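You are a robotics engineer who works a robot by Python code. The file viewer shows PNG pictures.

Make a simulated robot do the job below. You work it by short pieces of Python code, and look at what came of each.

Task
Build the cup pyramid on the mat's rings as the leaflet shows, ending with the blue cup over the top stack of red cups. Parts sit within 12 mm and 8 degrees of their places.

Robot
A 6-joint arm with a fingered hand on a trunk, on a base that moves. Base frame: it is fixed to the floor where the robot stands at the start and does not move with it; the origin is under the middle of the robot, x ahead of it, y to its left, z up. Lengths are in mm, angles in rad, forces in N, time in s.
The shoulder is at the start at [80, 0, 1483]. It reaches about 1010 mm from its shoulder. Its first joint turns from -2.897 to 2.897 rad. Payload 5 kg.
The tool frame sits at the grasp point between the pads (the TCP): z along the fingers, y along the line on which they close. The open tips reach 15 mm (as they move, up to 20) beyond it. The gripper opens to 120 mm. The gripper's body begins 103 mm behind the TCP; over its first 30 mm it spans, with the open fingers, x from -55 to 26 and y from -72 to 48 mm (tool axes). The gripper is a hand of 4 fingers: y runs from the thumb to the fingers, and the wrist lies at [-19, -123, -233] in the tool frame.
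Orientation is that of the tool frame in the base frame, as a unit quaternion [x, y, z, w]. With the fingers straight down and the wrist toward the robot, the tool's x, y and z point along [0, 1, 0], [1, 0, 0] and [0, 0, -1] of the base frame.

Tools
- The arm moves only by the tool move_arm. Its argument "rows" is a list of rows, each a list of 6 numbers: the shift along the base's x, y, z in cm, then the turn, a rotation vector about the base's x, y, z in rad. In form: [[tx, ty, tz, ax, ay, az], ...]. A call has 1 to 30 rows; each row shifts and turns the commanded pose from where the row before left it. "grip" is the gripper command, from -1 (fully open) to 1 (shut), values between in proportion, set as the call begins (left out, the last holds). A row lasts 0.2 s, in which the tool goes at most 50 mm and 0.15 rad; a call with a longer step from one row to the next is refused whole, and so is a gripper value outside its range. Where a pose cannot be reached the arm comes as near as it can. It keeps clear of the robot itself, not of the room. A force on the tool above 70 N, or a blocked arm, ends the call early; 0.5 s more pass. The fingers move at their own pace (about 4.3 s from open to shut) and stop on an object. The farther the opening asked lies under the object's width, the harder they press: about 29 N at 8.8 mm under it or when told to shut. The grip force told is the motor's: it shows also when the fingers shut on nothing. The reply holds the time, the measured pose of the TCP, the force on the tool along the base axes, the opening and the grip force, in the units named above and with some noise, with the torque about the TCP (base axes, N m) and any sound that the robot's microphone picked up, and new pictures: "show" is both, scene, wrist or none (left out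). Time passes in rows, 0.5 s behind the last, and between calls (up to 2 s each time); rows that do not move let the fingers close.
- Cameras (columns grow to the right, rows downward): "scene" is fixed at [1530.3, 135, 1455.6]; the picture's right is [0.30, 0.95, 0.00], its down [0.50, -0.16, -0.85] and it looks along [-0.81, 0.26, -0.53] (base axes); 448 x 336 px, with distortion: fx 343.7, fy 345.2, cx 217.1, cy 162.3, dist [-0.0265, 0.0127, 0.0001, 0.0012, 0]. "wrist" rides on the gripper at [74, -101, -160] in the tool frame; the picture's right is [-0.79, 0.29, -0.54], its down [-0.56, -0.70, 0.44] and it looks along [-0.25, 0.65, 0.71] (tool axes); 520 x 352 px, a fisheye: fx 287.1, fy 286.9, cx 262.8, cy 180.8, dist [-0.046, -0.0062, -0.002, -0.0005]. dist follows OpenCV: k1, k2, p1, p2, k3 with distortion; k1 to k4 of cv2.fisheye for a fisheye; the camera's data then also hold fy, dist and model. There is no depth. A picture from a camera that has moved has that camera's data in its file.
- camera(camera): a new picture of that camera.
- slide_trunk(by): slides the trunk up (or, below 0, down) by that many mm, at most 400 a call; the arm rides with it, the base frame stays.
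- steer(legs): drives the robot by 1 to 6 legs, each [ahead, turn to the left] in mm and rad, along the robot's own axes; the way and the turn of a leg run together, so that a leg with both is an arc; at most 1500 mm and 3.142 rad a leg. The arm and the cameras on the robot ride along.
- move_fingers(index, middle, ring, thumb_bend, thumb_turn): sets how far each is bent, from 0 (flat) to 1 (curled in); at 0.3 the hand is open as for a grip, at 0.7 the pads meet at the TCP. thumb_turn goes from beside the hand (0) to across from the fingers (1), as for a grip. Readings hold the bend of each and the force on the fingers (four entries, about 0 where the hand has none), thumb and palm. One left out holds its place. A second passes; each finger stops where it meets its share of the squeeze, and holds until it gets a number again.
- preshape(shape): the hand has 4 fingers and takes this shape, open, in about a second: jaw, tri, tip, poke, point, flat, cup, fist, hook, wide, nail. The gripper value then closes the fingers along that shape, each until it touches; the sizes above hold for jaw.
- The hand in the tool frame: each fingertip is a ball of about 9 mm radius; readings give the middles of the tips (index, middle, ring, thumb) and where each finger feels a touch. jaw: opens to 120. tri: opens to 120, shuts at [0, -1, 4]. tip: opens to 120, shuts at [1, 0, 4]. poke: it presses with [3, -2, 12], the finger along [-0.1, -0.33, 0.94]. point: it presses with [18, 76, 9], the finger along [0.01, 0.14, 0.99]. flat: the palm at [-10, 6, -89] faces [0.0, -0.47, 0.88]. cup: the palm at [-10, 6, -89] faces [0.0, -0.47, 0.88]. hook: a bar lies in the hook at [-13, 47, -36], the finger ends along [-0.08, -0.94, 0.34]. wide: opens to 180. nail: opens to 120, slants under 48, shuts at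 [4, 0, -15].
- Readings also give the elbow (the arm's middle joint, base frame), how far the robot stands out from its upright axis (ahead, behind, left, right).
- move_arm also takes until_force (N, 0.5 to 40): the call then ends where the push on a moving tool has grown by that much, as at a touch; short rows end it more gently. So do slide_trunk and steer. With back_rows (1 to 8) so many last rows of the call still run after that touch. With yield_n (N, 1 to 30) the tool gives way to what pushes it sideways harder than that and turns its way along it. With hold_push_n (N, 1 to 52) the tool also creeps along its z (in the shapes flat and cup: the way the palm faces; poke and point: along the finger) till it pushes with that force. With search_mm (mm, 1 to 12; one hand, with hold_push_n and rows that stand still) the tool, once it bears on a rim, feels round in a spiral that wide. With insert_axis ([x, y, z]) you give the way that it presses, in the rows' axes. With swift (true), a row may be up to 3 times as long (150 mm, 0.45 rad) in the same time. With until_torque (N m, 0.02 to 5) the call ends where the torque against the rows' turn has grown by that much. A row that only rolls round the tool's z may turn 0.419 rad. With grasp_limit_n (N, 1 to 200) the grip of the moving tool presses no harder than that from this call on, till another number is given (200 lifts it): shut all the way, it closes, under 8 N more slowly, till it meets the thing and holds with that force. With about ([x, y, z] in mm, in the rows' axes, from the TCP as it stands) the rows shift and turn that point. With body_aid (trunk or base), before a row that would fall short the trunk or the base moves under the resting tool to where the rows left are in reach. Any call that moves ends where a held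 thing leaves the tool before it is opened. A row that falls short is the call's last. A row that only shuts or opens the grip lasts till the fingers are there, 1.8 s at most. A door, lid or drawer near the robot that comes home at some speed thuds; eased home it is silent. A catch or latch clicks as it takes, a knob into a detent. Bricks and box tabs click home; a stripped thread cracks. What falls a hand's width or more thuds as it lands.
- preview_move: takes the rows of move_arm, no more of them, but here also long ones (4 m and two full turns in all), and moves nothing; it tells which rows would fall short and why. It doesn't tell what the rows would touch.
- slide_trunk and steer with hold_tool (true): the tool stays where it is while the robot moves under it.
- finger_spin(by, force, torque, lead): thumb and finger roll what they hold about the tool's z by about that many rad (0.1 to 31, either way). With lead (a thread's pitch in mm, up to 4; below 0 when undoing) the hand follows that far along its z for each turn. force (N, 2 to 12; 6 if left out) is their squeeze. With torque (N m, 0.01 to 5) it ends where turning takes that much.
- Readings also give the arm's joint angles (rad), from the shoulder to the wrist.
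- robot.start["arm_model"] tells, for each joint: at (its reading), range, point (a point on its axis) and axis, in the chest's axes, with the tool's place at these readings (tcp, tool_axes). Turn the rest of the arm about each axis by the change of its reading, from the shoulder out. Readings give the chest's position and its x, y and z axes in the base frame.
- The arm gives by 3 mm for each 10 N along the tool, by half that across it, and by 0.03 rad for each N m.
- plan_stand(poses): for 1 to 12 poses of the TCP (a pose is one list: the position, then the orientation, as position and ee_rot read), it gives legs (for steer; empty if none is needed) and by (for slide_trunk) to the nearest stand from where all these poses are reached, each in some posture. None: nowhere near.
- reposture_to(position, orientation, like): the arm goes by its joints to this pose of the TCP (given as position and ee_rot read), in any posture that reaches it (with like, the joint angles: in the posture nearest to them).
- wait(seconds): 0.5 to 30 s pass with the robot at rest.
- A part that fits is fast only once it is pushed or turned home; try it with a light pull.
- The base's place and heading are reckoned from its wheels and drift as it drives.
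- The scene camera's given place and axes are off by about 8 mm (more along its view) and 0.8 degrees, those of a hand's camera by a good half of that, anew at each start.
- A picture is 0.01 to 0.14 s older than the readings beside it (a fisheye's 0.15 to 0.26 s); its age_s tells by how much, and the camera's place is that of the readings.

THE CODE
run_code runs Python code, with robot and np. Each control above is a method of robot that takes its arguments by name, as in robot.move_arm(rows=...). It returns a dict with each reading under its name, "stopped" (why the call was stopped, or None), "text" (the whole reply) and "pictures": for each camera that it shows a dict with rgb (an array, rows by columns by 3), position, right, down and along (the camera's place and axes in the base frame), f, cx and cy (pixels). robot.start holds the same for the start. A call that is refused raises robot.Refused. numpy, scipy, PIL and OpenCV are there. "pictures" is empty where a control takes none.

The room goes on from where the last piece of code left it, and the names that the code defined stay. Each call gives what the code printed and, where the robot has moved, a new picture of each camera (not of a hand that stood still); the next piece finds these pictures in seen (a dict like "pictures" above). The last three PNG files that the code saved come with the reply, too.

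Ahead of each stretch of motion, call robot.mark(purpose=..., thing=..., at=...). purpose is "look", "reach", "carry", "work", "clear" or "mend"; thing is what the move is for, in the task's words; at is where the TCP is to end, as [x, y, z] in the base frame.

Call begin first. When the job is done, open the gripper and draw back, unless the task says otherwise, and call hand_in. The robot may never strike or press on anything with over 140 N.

Request:
begin()

```text
The code runs in /workdir/runs/start0.
time: 0.0
position: [770.5, -80.5, 1028.0]
ee_rot: [0.707, 0.707, -0.001, -0.001]
contact_force: [-0.1, 0.3, -0.1]
moment: [0.01, 0.03, 0.0]
finger_gap: 119.6
gripper_force: 0.0
shape: jaw
bend: [0.3, 0.3, 0.3, 0.3, 0.97]
finger forces: [0.0, 0.0, 0.0, 0.1, 0.0, 0.0]
fingertips: [[8.1, 67.3, 4.0], [-13.7, 68.3, 5.7], [-37.0, 68.8, 0.0], [-0.7, -69.6, 2.5]]
joint angles: [0.173, 0.56, 0.0, 1.428, 0.106, -1.351, -0.162]
elbow: [327.5, -42.3, 1157.7]
trunk travel left (down, up): [-762.0, 78.0]
robot x, y, heading: [-2.2, 1.1, 0.002]
stands out: [862.0, 296.0, 338.0, 338.0]
chest position: [-0.3, -0.3, 1481.7]
chest axes: [[1.0, 0.0, -0.0001], [0.0, 1.0, 0.0], [0.0001, 0.0, 1.0]]
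at 0 s; pictures: scene, wrist
```

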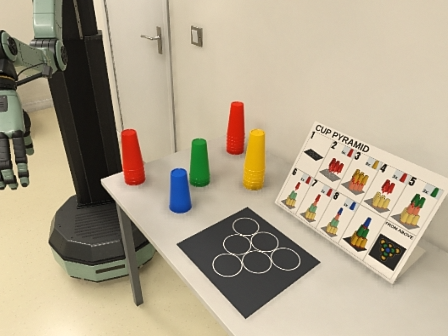

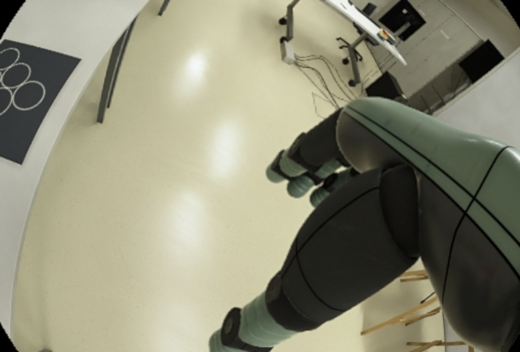

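```python
from PIL import Image
import cv2
s=robot.start
print(s.keys())
for k,p in s['pictures'].items():
    print(k,{a:b for a,b in p.items() if a!='rgb'})
print(s['arm_model'])
im=s['pictures']['scene']['rgb']
Image.fromarray(im).resize((1792,1344),Image.LANCZOS).save('a.png')
Image.fromarray(im[110:300,265:448]).resize((183*7,190*7),Image.LANCZOS).save('b.png')
```

```text
dict_keys(['stopped', 'text', 'time', 'position', 'ee_rot', 'contact_force', 'moment', 'finger_gap', 'gripper_force', 'shape', 'bend', 'finger forces', 'fingertips', 'joint angles', 'elbow', 'trunk travel left (down, up)', 'robot x, y, heading', 'stands out', 'chest position', 'chest axes', 'pictures', 'arm_model'])
scene {'position': array([1530.3,  135. , 1455.6]), 'right': array([0.3037, 0.9528, 0.    ]), 'down': array([ 0.504 , -0.1607, -0.8486]), 'along': array([-0.8085,  0.2578, -0.529 ]), 'f': 343.7, 'cx': 217.1, 'cy': 162.3, 'fy': 345.2, 'dist': array([-0.0265,  0.0127,  0.0001,  0.0012,  0.    ]), 'model': 'radial', 'age_s': 0.119}
wrist {'position': array([ 669.6,   -5.5, 1188.2]), 'right': array([ 0.2881, -0.7895,  0.542 ]), 'down': array([-0.7002, -0.5598, -0.4432]), 'along': array([ 0.6534, -0.2518, -0.714 ]), 'f': 287.1, 'cx': 262.8, 'cy': 180.8, 'fy': 286.9, 'dist': array([-0.046 , -0.0062, -0.002 , -0.0005]), 'model': 'fisheye', 'age_s': 0.239}
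{'at': [0.17296, 0.56095, 0.0, 1.42698, 0.10629, -1.35071, -0.16197], 'range': [[-2.86234, 2.86234], [-1.15192, 2.16421], [0.0, 0.0], [0.03491, 2.56563], [-2.86234, 2.86234], [-2.00713, 2.00713], [-3.00197, 3.00197]], 'point': [[79.8, 0.0, 105.1], [79.9, 0.0, 0.1], [143.9, -11.1, -103.3], [325.5, -42.9, -324.0], [438.9, -62.7, -315.3], [647.1, -99.1, -221.6], [689.2, -99.1, -277.5]], 'axis': [[0.0001, 0.0, -1.0], [-0.1722, -0.9851, 0.0], [0.0, 0.0, 0.0], [-0.1722, -0.9851, 0.0], [0.9005, -0.1574, 0.4053], [-0.1288, -0.9869, -0.097], [0.6019, -0.0001, -0.7986]], 'slides': [False, False, False, False, False, False, False], 'tcp': [770.0, -79.7, -454.6], 'tool_axes': [[0.0, 1.0, -0.0001], [1.0, 0.0, 0.0001], [0.0001, -0.0001, -1.0]]}
at 0 s; pictures: a.png, b.png
```

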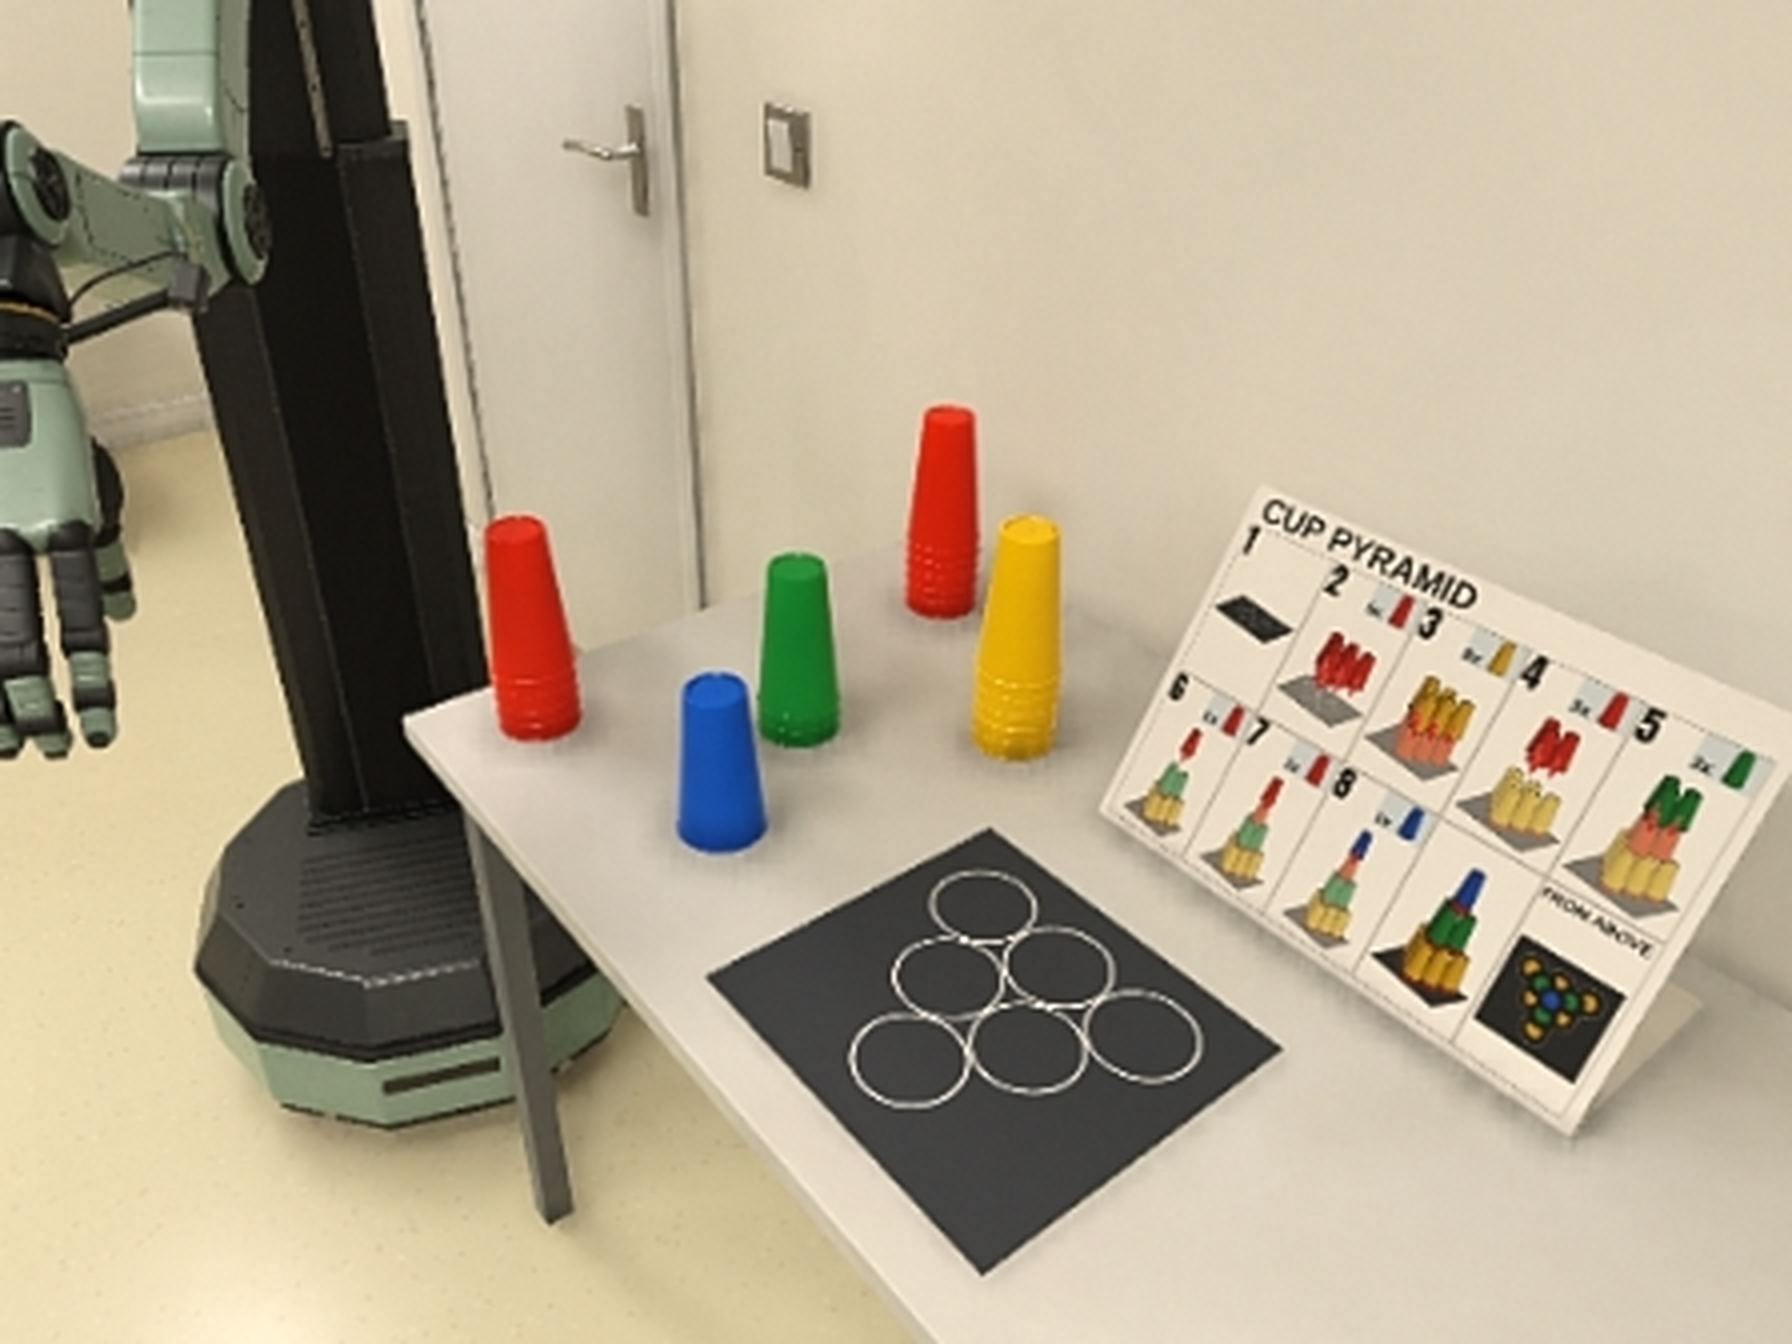

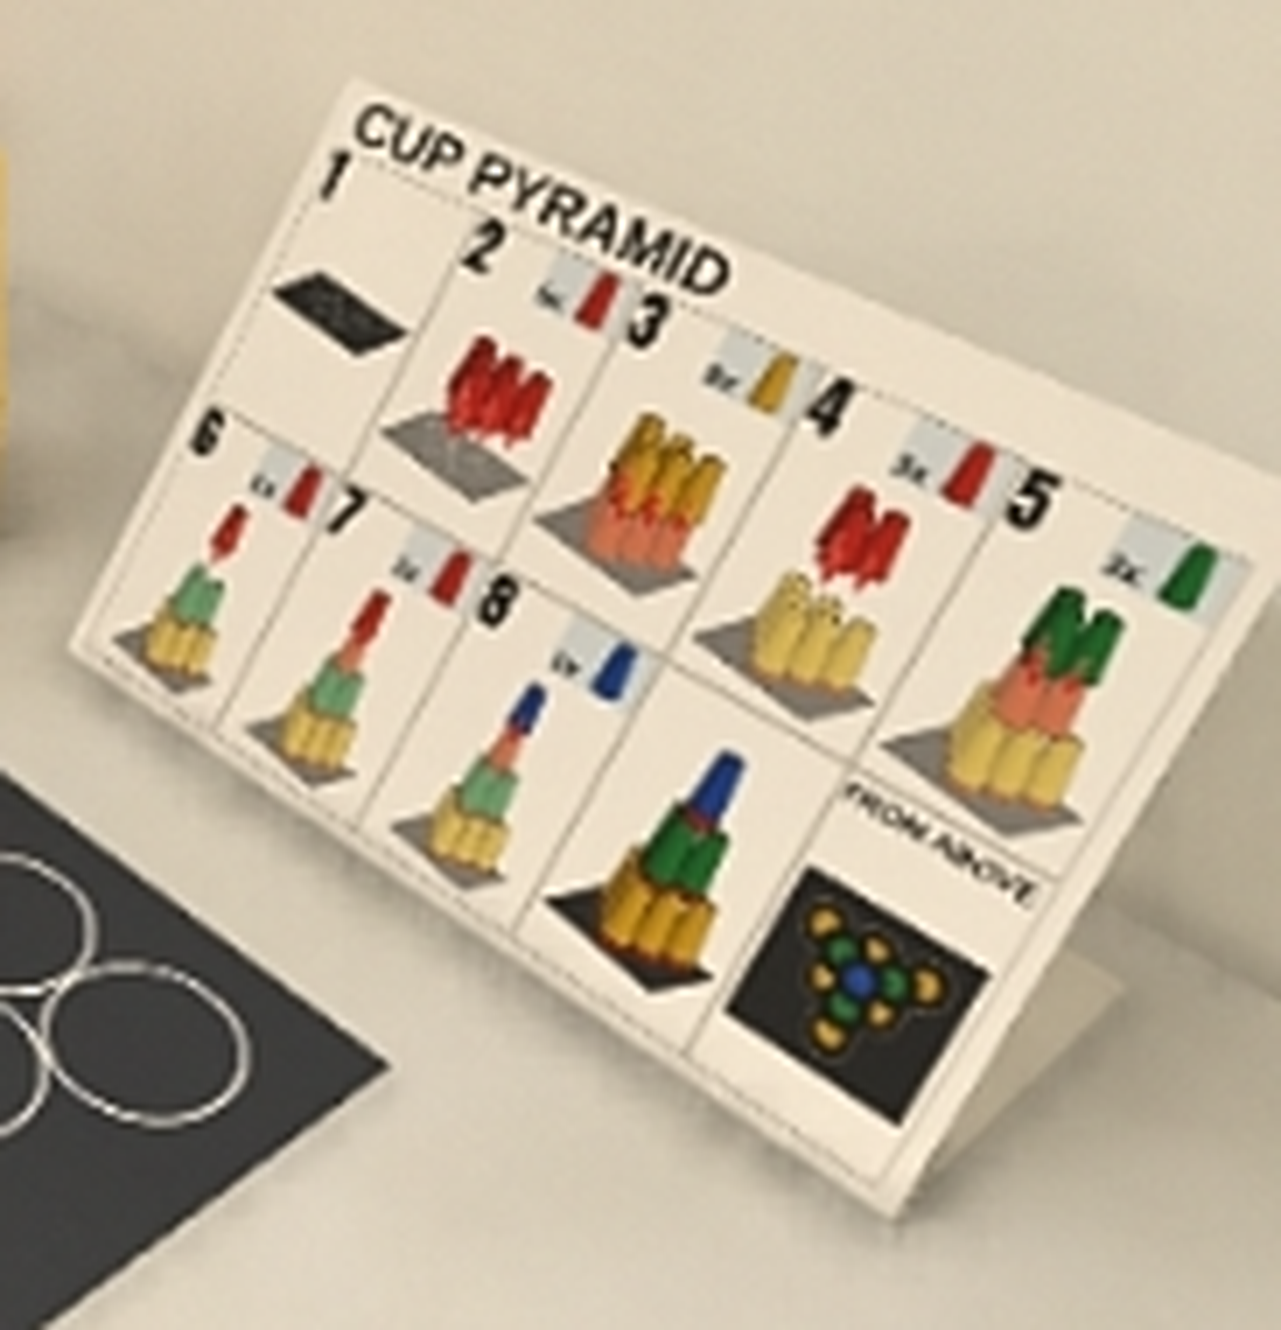

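```python
def avg(cam,n=8):
    L=[]
    for i in range(n):
        r=robot.camera(camera=cam); p=r['pictures'][cam]; L.append(p['rgb'].astype(float))
    p=dict(p); p['rgb']=np.mean(L,0); return p
S0=avg('scene',16); W0=avg('wrist',10)
def crop(p,x0,y0,x1,y1,k,name,grid=None):
    im=np.clip(p['rgb'],0,255).astype(np.uint8)[y0:y1,x0:x1]
    I=np.array(Image.fromarray(im).resize(((x1-x0)*k,(y1-y0)*k),Image.BICUBIC))
    if grid:
        for x in range(-(-x0//grid)*grid,x1,grid):
            X=int((x-x0+.5)*k); cv2.line(I,(X,0),(X,8),(255,0,255),1); cv2.putText(I,str(x),(X-10,20),0,.4,(255,0,255))
        for y in range(-(-y0//grid)*grid,y1,grid):
            Y=int((y-y0+.5)*k); cv2.line(I,(0,Y),(8,Y),(255,0,255),1); cv2.putText(I,str(y),(10,Y+4),0,.4,(255,0,255))
    Image.fromarray(I).save(name); return I
crop(S0,105,90,285,225,8,'a.png',10)
src=np.float32([[315,121],[462,183.5],[392.5,284],[274.5,202.5]]); dst=np.float32([[0,0],[1500,0],[1500,1000],[0,1000]])
H=cv2.getPerspectiveTransform(src,dst)
Image.fromarray(np.clip(cv2.warpPerspective(S0['rgb'],H,(1500,1000),flags=cv2.INTER_LANCZOS4),0,255).astype(np.uint8)).save('b.png')
crop(W0,0,0,170,200,6,'c.png',10)
print(robot.camera(camera='scene')['text'])
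```

```text
taken
at 0 s; pictures: a.png, b.png, c.png
```

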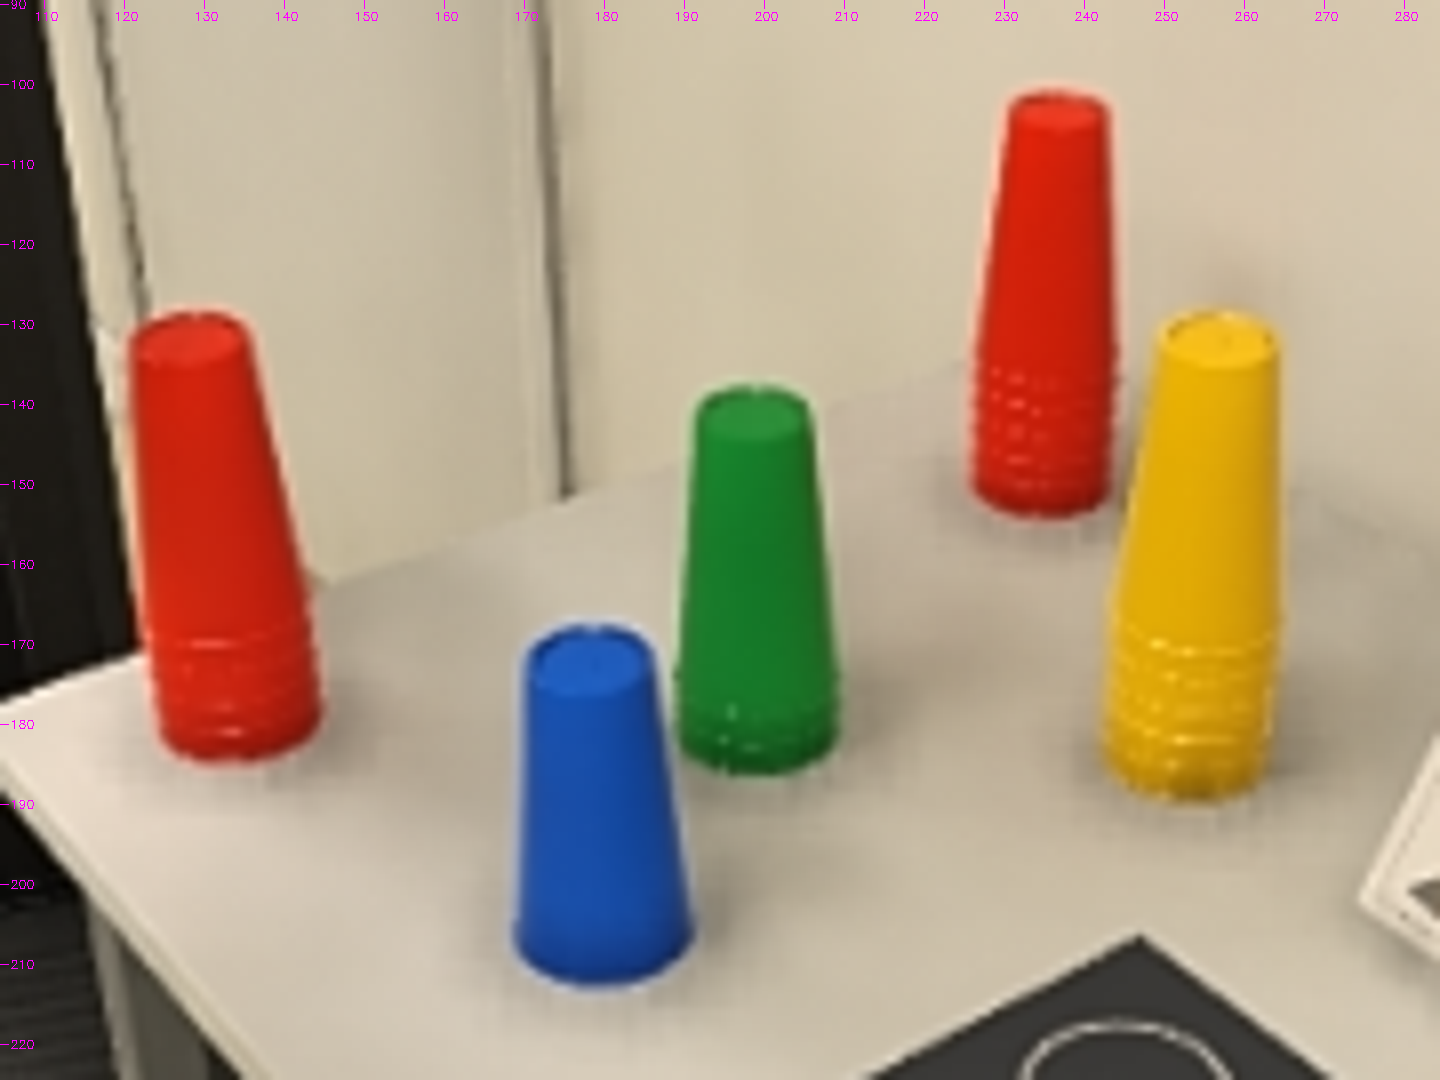

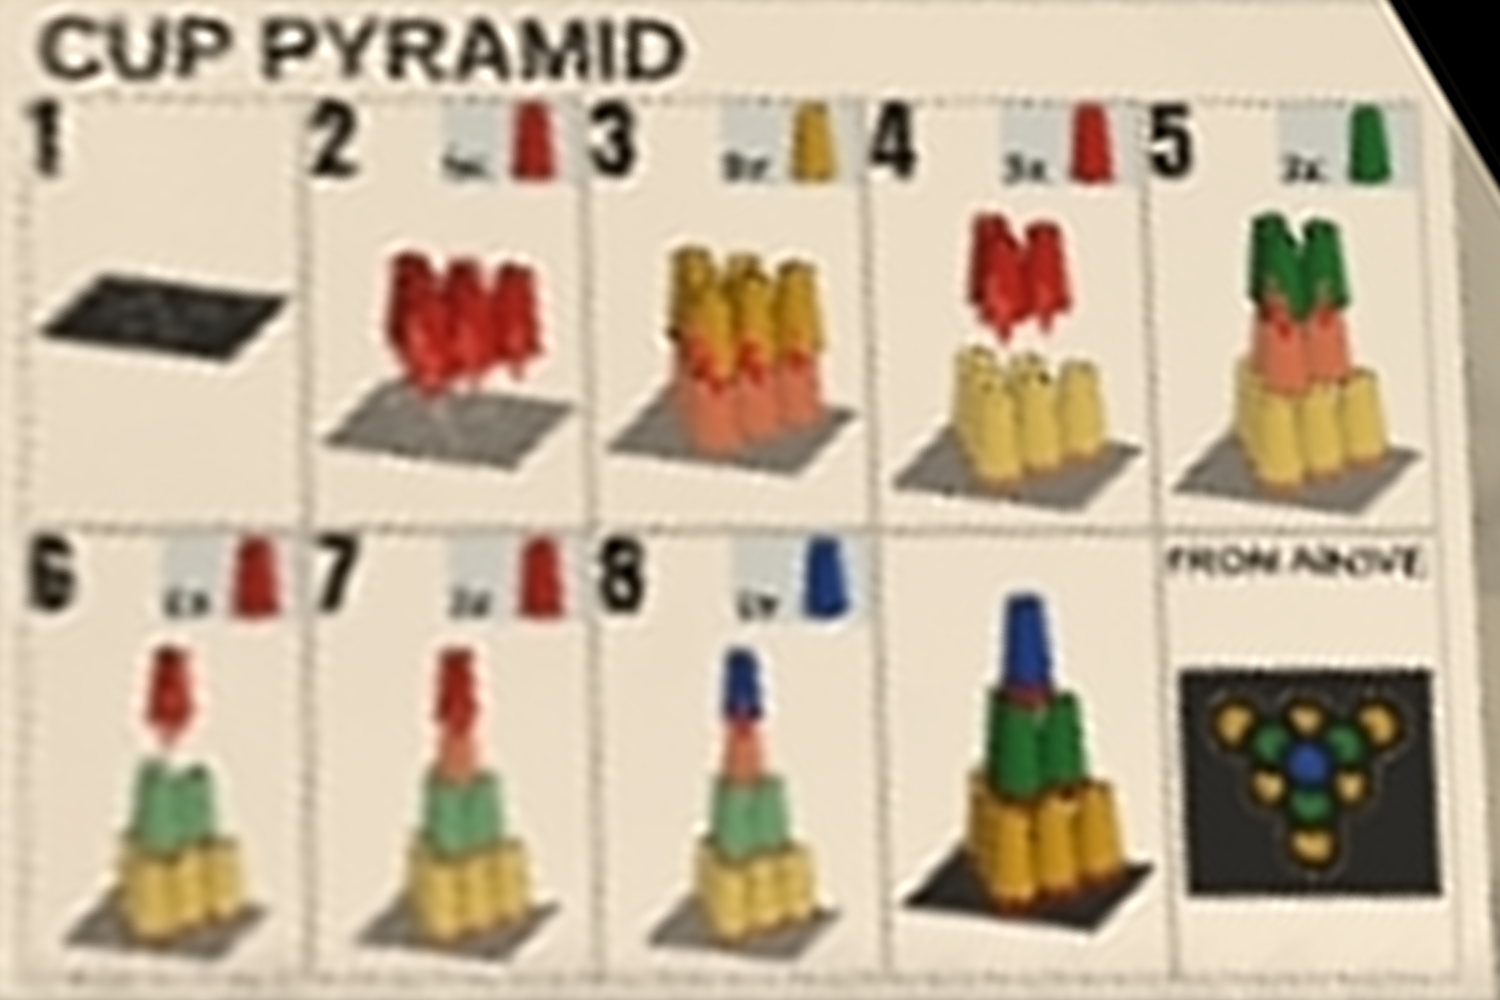

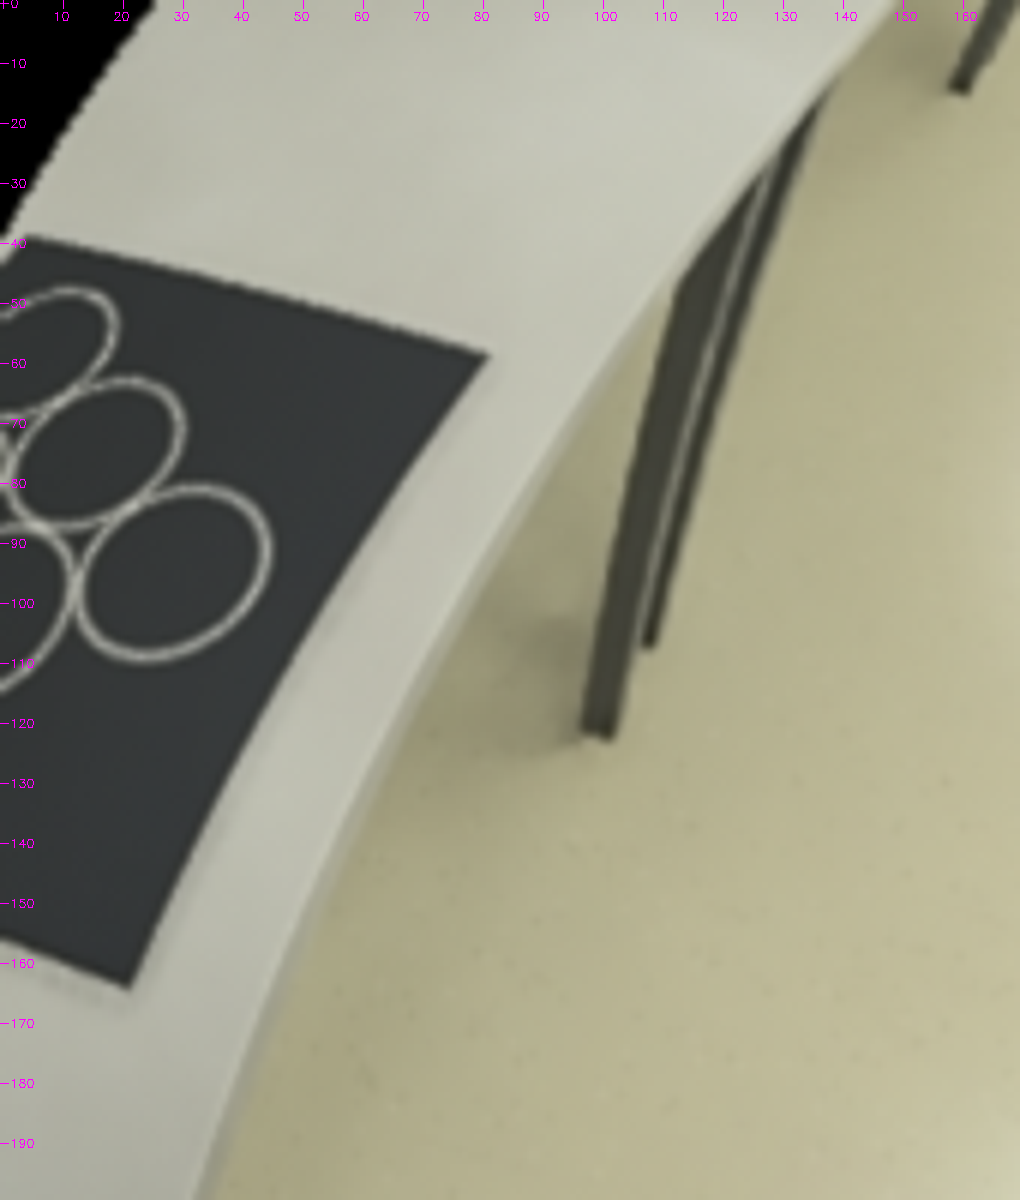

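```python
from scipy.spatial.transform import Rotation as Rot
from scipy.optimize import least_squares
np.set_printoptions(precision=2,suppress=True,linewidth=150)
def camR(p):
    M=np.array([p['right'],p['down'],p['along']],float).T
    u,_,v=np.linalg.svd(M); return u@v
def proj(p,X):
    X=np.asarray(X,float); c=(X-p['position'])@camR(p); d=p['dist']
    if p['model']=='fisheye':
        r=np.hypot(c[...,0],c[...,1])+1e-12; t=np.arctan2(r,c[...,2])
        td=t*(1+d[0]*t**2+d[1]*t**4+d[2]*t**6+d[3]*t**8); x=c[...,0]/r*td; y=c[...,1]/r*td
    else:
        a=c[...,0]/c[...,2]; b=c[...,1]/c[...,2]; r2=a*a+b*b; k=1+d[0]*r2+d[1]*r2**2+d[4]*r2**3
        x=a*k+2*d[2]*a*b+d[3]*(r2+2*a*a); y=b*k+d[2]*(r2+2*b*b)+2*d[3]*a*b
    return np.stack([x*p['f']+p['cx'],y*p['fy']+p['cy']],-1)
def ray(p,uv):
    uv=np.asarray(uv,float); K=np.array([[p['f'],0,p['cx']],[0,p['fy'],p['cy']],[0,0,1.]]); d=np.asarray(p['dist'],float)
    if p['model']=='fisheye':
        x=(uv.reshape(-1,2)-[p['cx'],p['cy']])/[p['f'],p['fy']]; td=np.linalg.norm(x,axis=1)+1e-12; t=td.copy()
        for i in range(30): t=td/(1+d[0]*t**2+d[1]*t**4+d[2]*t**6+d[3]*t**8)
        c=np.c_[x/td[:,None]*np.sin(t)[:,None],np.cos(t)]
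    else:
        x=cv2.undistortPoints(uv.reshape(-1,1,2),K,d).reshape(-1,2); c=np.c_[x,np.ones(len(x))]; c/=np.linalg.norm(c,axis=1)[:,None]
    return (c@camR(p).T).reshape(uv.shape[:-1]+(3,))
def onz(p,uv,z):
    d=ray(p,uv); return p['position']+d*((z-p['position'][2])/d[...,2])[...,None]
def tri(obs):
    A=np.zeros((3,3));b=np.zeros(3)
    for p,uv in obs:
        d=ray(p,uv);M=np.eye(3)-np.outer(d,d);A+=M;b+=M@p['position']
    X=np.linalg.solve(A,b); return X,[proj(p,X)-uv for p,uv in obs]
print(tri([(S0,(245.3,318.5)),(W0,(81.3,58.5))]))
print(tri([(S0,(176.2,243.5)),(W0,(21.3,164.5))]))
print(tri([(S0,(227,264.5)),(W0,(28.3,95))]))
print(onz(S0,(138,305),0), onz(W0,(99,122),0))
crop(S0,170,200,330,325,9,'a.png',10)
crop(S0,0,0,130,200,6,'b.png',10)
```

```text
(array([1080.83,  353.36,  720.28]), [array([ 2.14, -2.23]), array([1.95, 1.64])])
(array([797.54, 247.27, 724.01]), [array([ 1.6 , -1.43]), array([2.43, 1.69])])
(array([914.6 , 364.26, 721.71]), [array([ 1.54, -1.73]), array([1.86, 1.59])])
[425.44  85.71   0.  ] [1439.98  497.38    0.  ]
at 0 s; pictures: a.png, b.png
```

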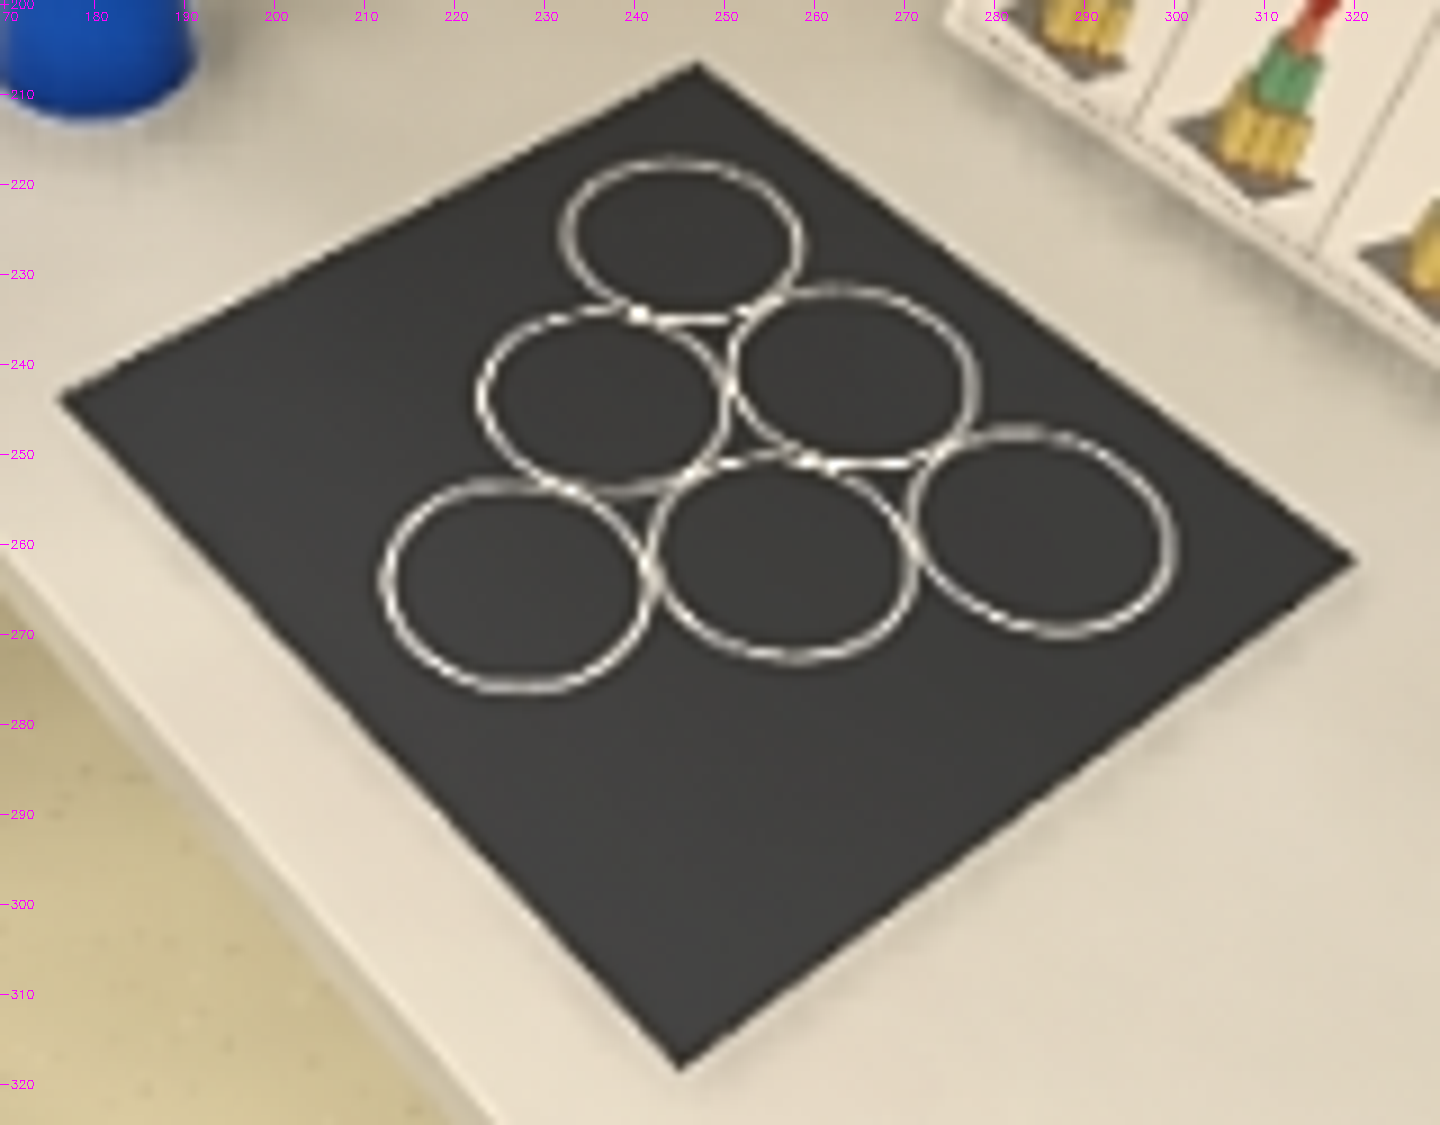

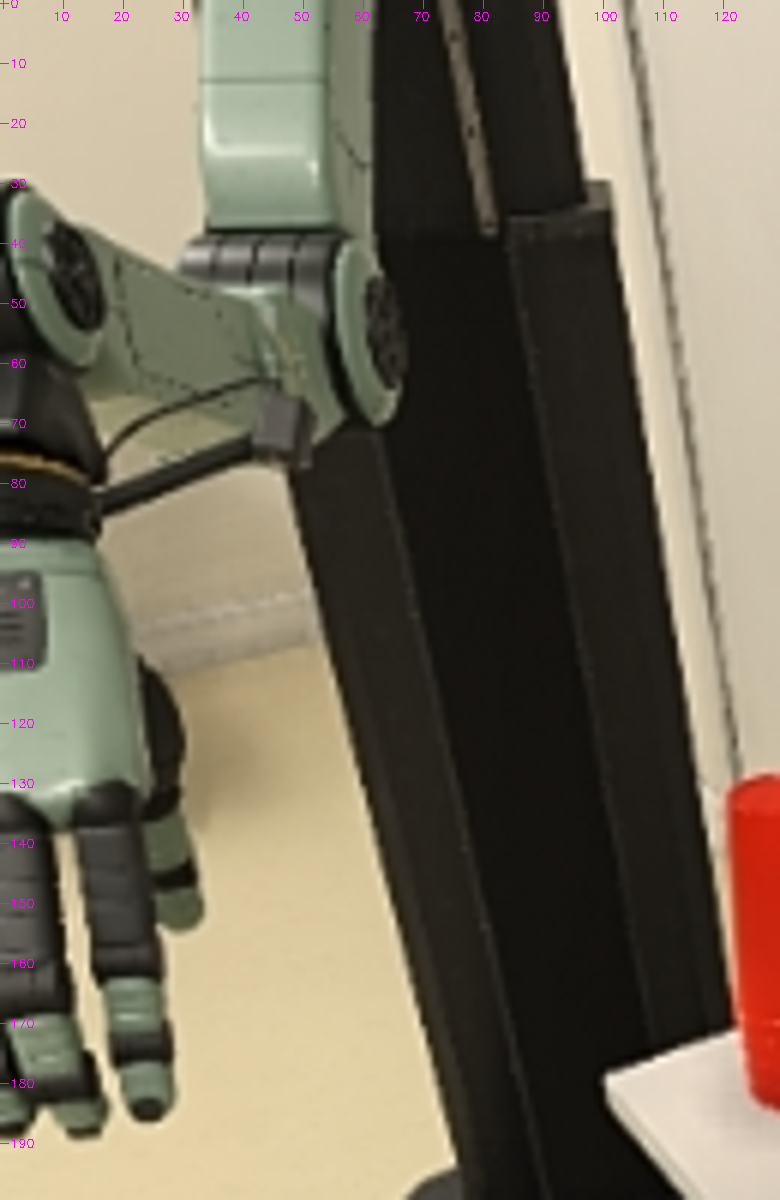

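```python
ZT=721
rings_uv=[(245.3,226.3),(264.3,241.3),(285.2,258.6),(236.6,243.8),(256.5,261.1),(227,264.5)]
print('rings');print(onz(S0,rings_uv,ZT+1))
print('mat',onz(S0,[(176,243.8),(247,206.2),(320.5,261.8),(245.2,318.8)],ZT+1))
print('table corner',onz(S0,[(100.3,179),(224,323),(226,135)],ZT))
print('leaflet',onz(S0,[(274.5,202.5),(392.5,284),(425,251)],ZT))
cups={'R5':((134.3,178.7),(128.1,132.0),20.5,14.7),'B':((179.8,205.6),(178.3,172),22.7,16),'G':((199.3,180.3),(198.6,141),20.5,14.5),'Y':((252.9,183.2),(257,131.8),21,14.7),'R6':((234.6,149.8),(236.8,103.3),17.5,12.6)}
for k,(b,t,wb,wt) in cups.items():
    B=onz(S0,b,ZT); r=least_squares(lambda h:proj(S0,B+[0,0,h[0]])-t,[100.])
    T=B+[0,0,r.x[0]]
    print(k,B,r.x,r.fun,wb*((B-S0['position'])@S0['along'])/S0['f'],wt*((T-S0['position'])@S0['along'])/S0['f'])
R0=Rot.from_quat(s['ee_rot']).as_matrix()
tips=np.array(s['fingertips'])@R0.T+s['position']
print(proj(S0,tips),proj(W0,tips),proj(S0,W0['position']))
```

```text
rings
[[792.85 462.15 722.  ]
 [869.93 491.8  722.  ]
 [948.92 519.77 722.  ]
 [854.5  410.33 722.  ]
 [932.78 439.89 722.  ]
 [919.34 358.14 722.  ]]
mat [[ 800.78  241.06  722.  ]
 [ 703.4   503.79  722.  ]
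 [ 989.3   607.41  722.  ]
 [1086.37  345.4   722.  ]]
table corner [[ 386.66   38.14  721.  ]
 [1080.79  294.89  721.  ]
 [ 193.5   604.39  721.  ]]
leaflet [[ 712.45  600.88  721.  ]
 [1111.27  745.44  721.  ]
 [1046.54  916.41  721.  ]]
R5 [423.53 160.84 721.  ] [194.89] [-0.94  0.14] 76.94715573632806 50.76723223267243
B [630.77 289.95 721.  ] [134.81] [-0.97  0.07] 76.33734316120061 50.48622707776725
G [507.76 391.31 721.  ] [165.51] [-0.6   0.02] 76.429315011885 50.36595435373494
Y [585.62 574.53 721.  ] [210.69] [-0.65 -0.04] 77.33314327191863 49.366217351192134
R6 [334.21 595.1  721.  ] [211.77] [-0.76 -0.02] 75.06411347536472 49.93921307335423
[[ 28.03 185.93]
 [ 17.2  188.65]
 [  4.36 188.58]
 [ 31.87 154.8 ]] [[277.09 172.06]
 [295.45 186.27]
 [318.92 197.47]
 [231.24 331.92]] [48.99 83.53]
at 0 s; pictures: none, as the robot has not moved
```

```python
def topdown(p,z,x0,x1,y0,y1,res):
    xs=np.arange(x0,x1,res); ys=np.arange(y1,y0,-res); X,Y=np.meshgrid(xs,ys)
    P=np.stack([X,Y,np.full_like(X,z,dtype=float)],-1); uv=proj(p,P).astype(np.float32)
    d=P-p['position']; ok=(d@p['along'])/np.linalg.norm(d,axis=-1)>0.3
    I=cv2.remap(np.clip(p['rgb'],0,255).astype(np.uint8),uv[...,0],uv[...,1],cv2.INTER_CUBIC); I[~ok]=0
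    return I
I=topdown(W0,0,-700,2500,-2000,1000,2.5); J=topdown(S0,0,-700,2500,-2000,1000,2.5)
m=I.sum(-1)==0; I[m]=J[m]
for x in range(-500,2500,500):
    cv2.line(I,(int((x+700)/2.5),0),(int((x+700)/2.5),1200),(255,0,255),1); cv2.putText(I,str(x),(int((x+700)/2.5),15),0,.5,(255,0,255))
for y in range(-1500,1000,500):
    cv2.line(I,(0,int((1000-y)/2.5)),(1280,int((1000-y)/2.5)),(255,0,255),1); cv2.putText(I,str(y),(0,int((1000-y)/2.5)),0,.5,(255,0,255))
Image.fromarray(I).save('a.png')
crop(W0,0,0,520,352,3,'b.png',50)
crop(S0,30,170,180,320,8,'c.png',10)
TH=np.radians(20.2); U=np.array([np.cos(TH),np.sin(TH),0]); V=np.array([-np.sin(TH),np.cos(TH),0]); O=np.array([386.7,38.1,0])
def Rdown(yaw):
    y=np.array([np.cos(yaw),np.sin(yaw),0]); z=np.array([0,0,-1.]); return np.array([np.cross(y,z),y,z]).T
def pose(p,yaw): return list(map(float,p))+list(map(float,Rot.from_matrix(Rdown(yaw)).as_quat()))
y30=TH+np.radians(30); y80=TH+np.radians(80)
P=[pose((334,595,840),y80),pose((334,595,1070),y80),pose((423,161,840),y30),pose((423,161,1060),y30),pose((949,520,840),y30),pose((886,447,1310),y30),pose((585,574,840),y80)]
print(robot.plan_stand(poses=P))
```

```text
{'stopped': None, 'text': 'legs: None\nby: None', 'legs': None, 'by': None, 'pictures': {}}
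at 0 s; pictures: scene, wrist, a.png, b.png, c.png
```

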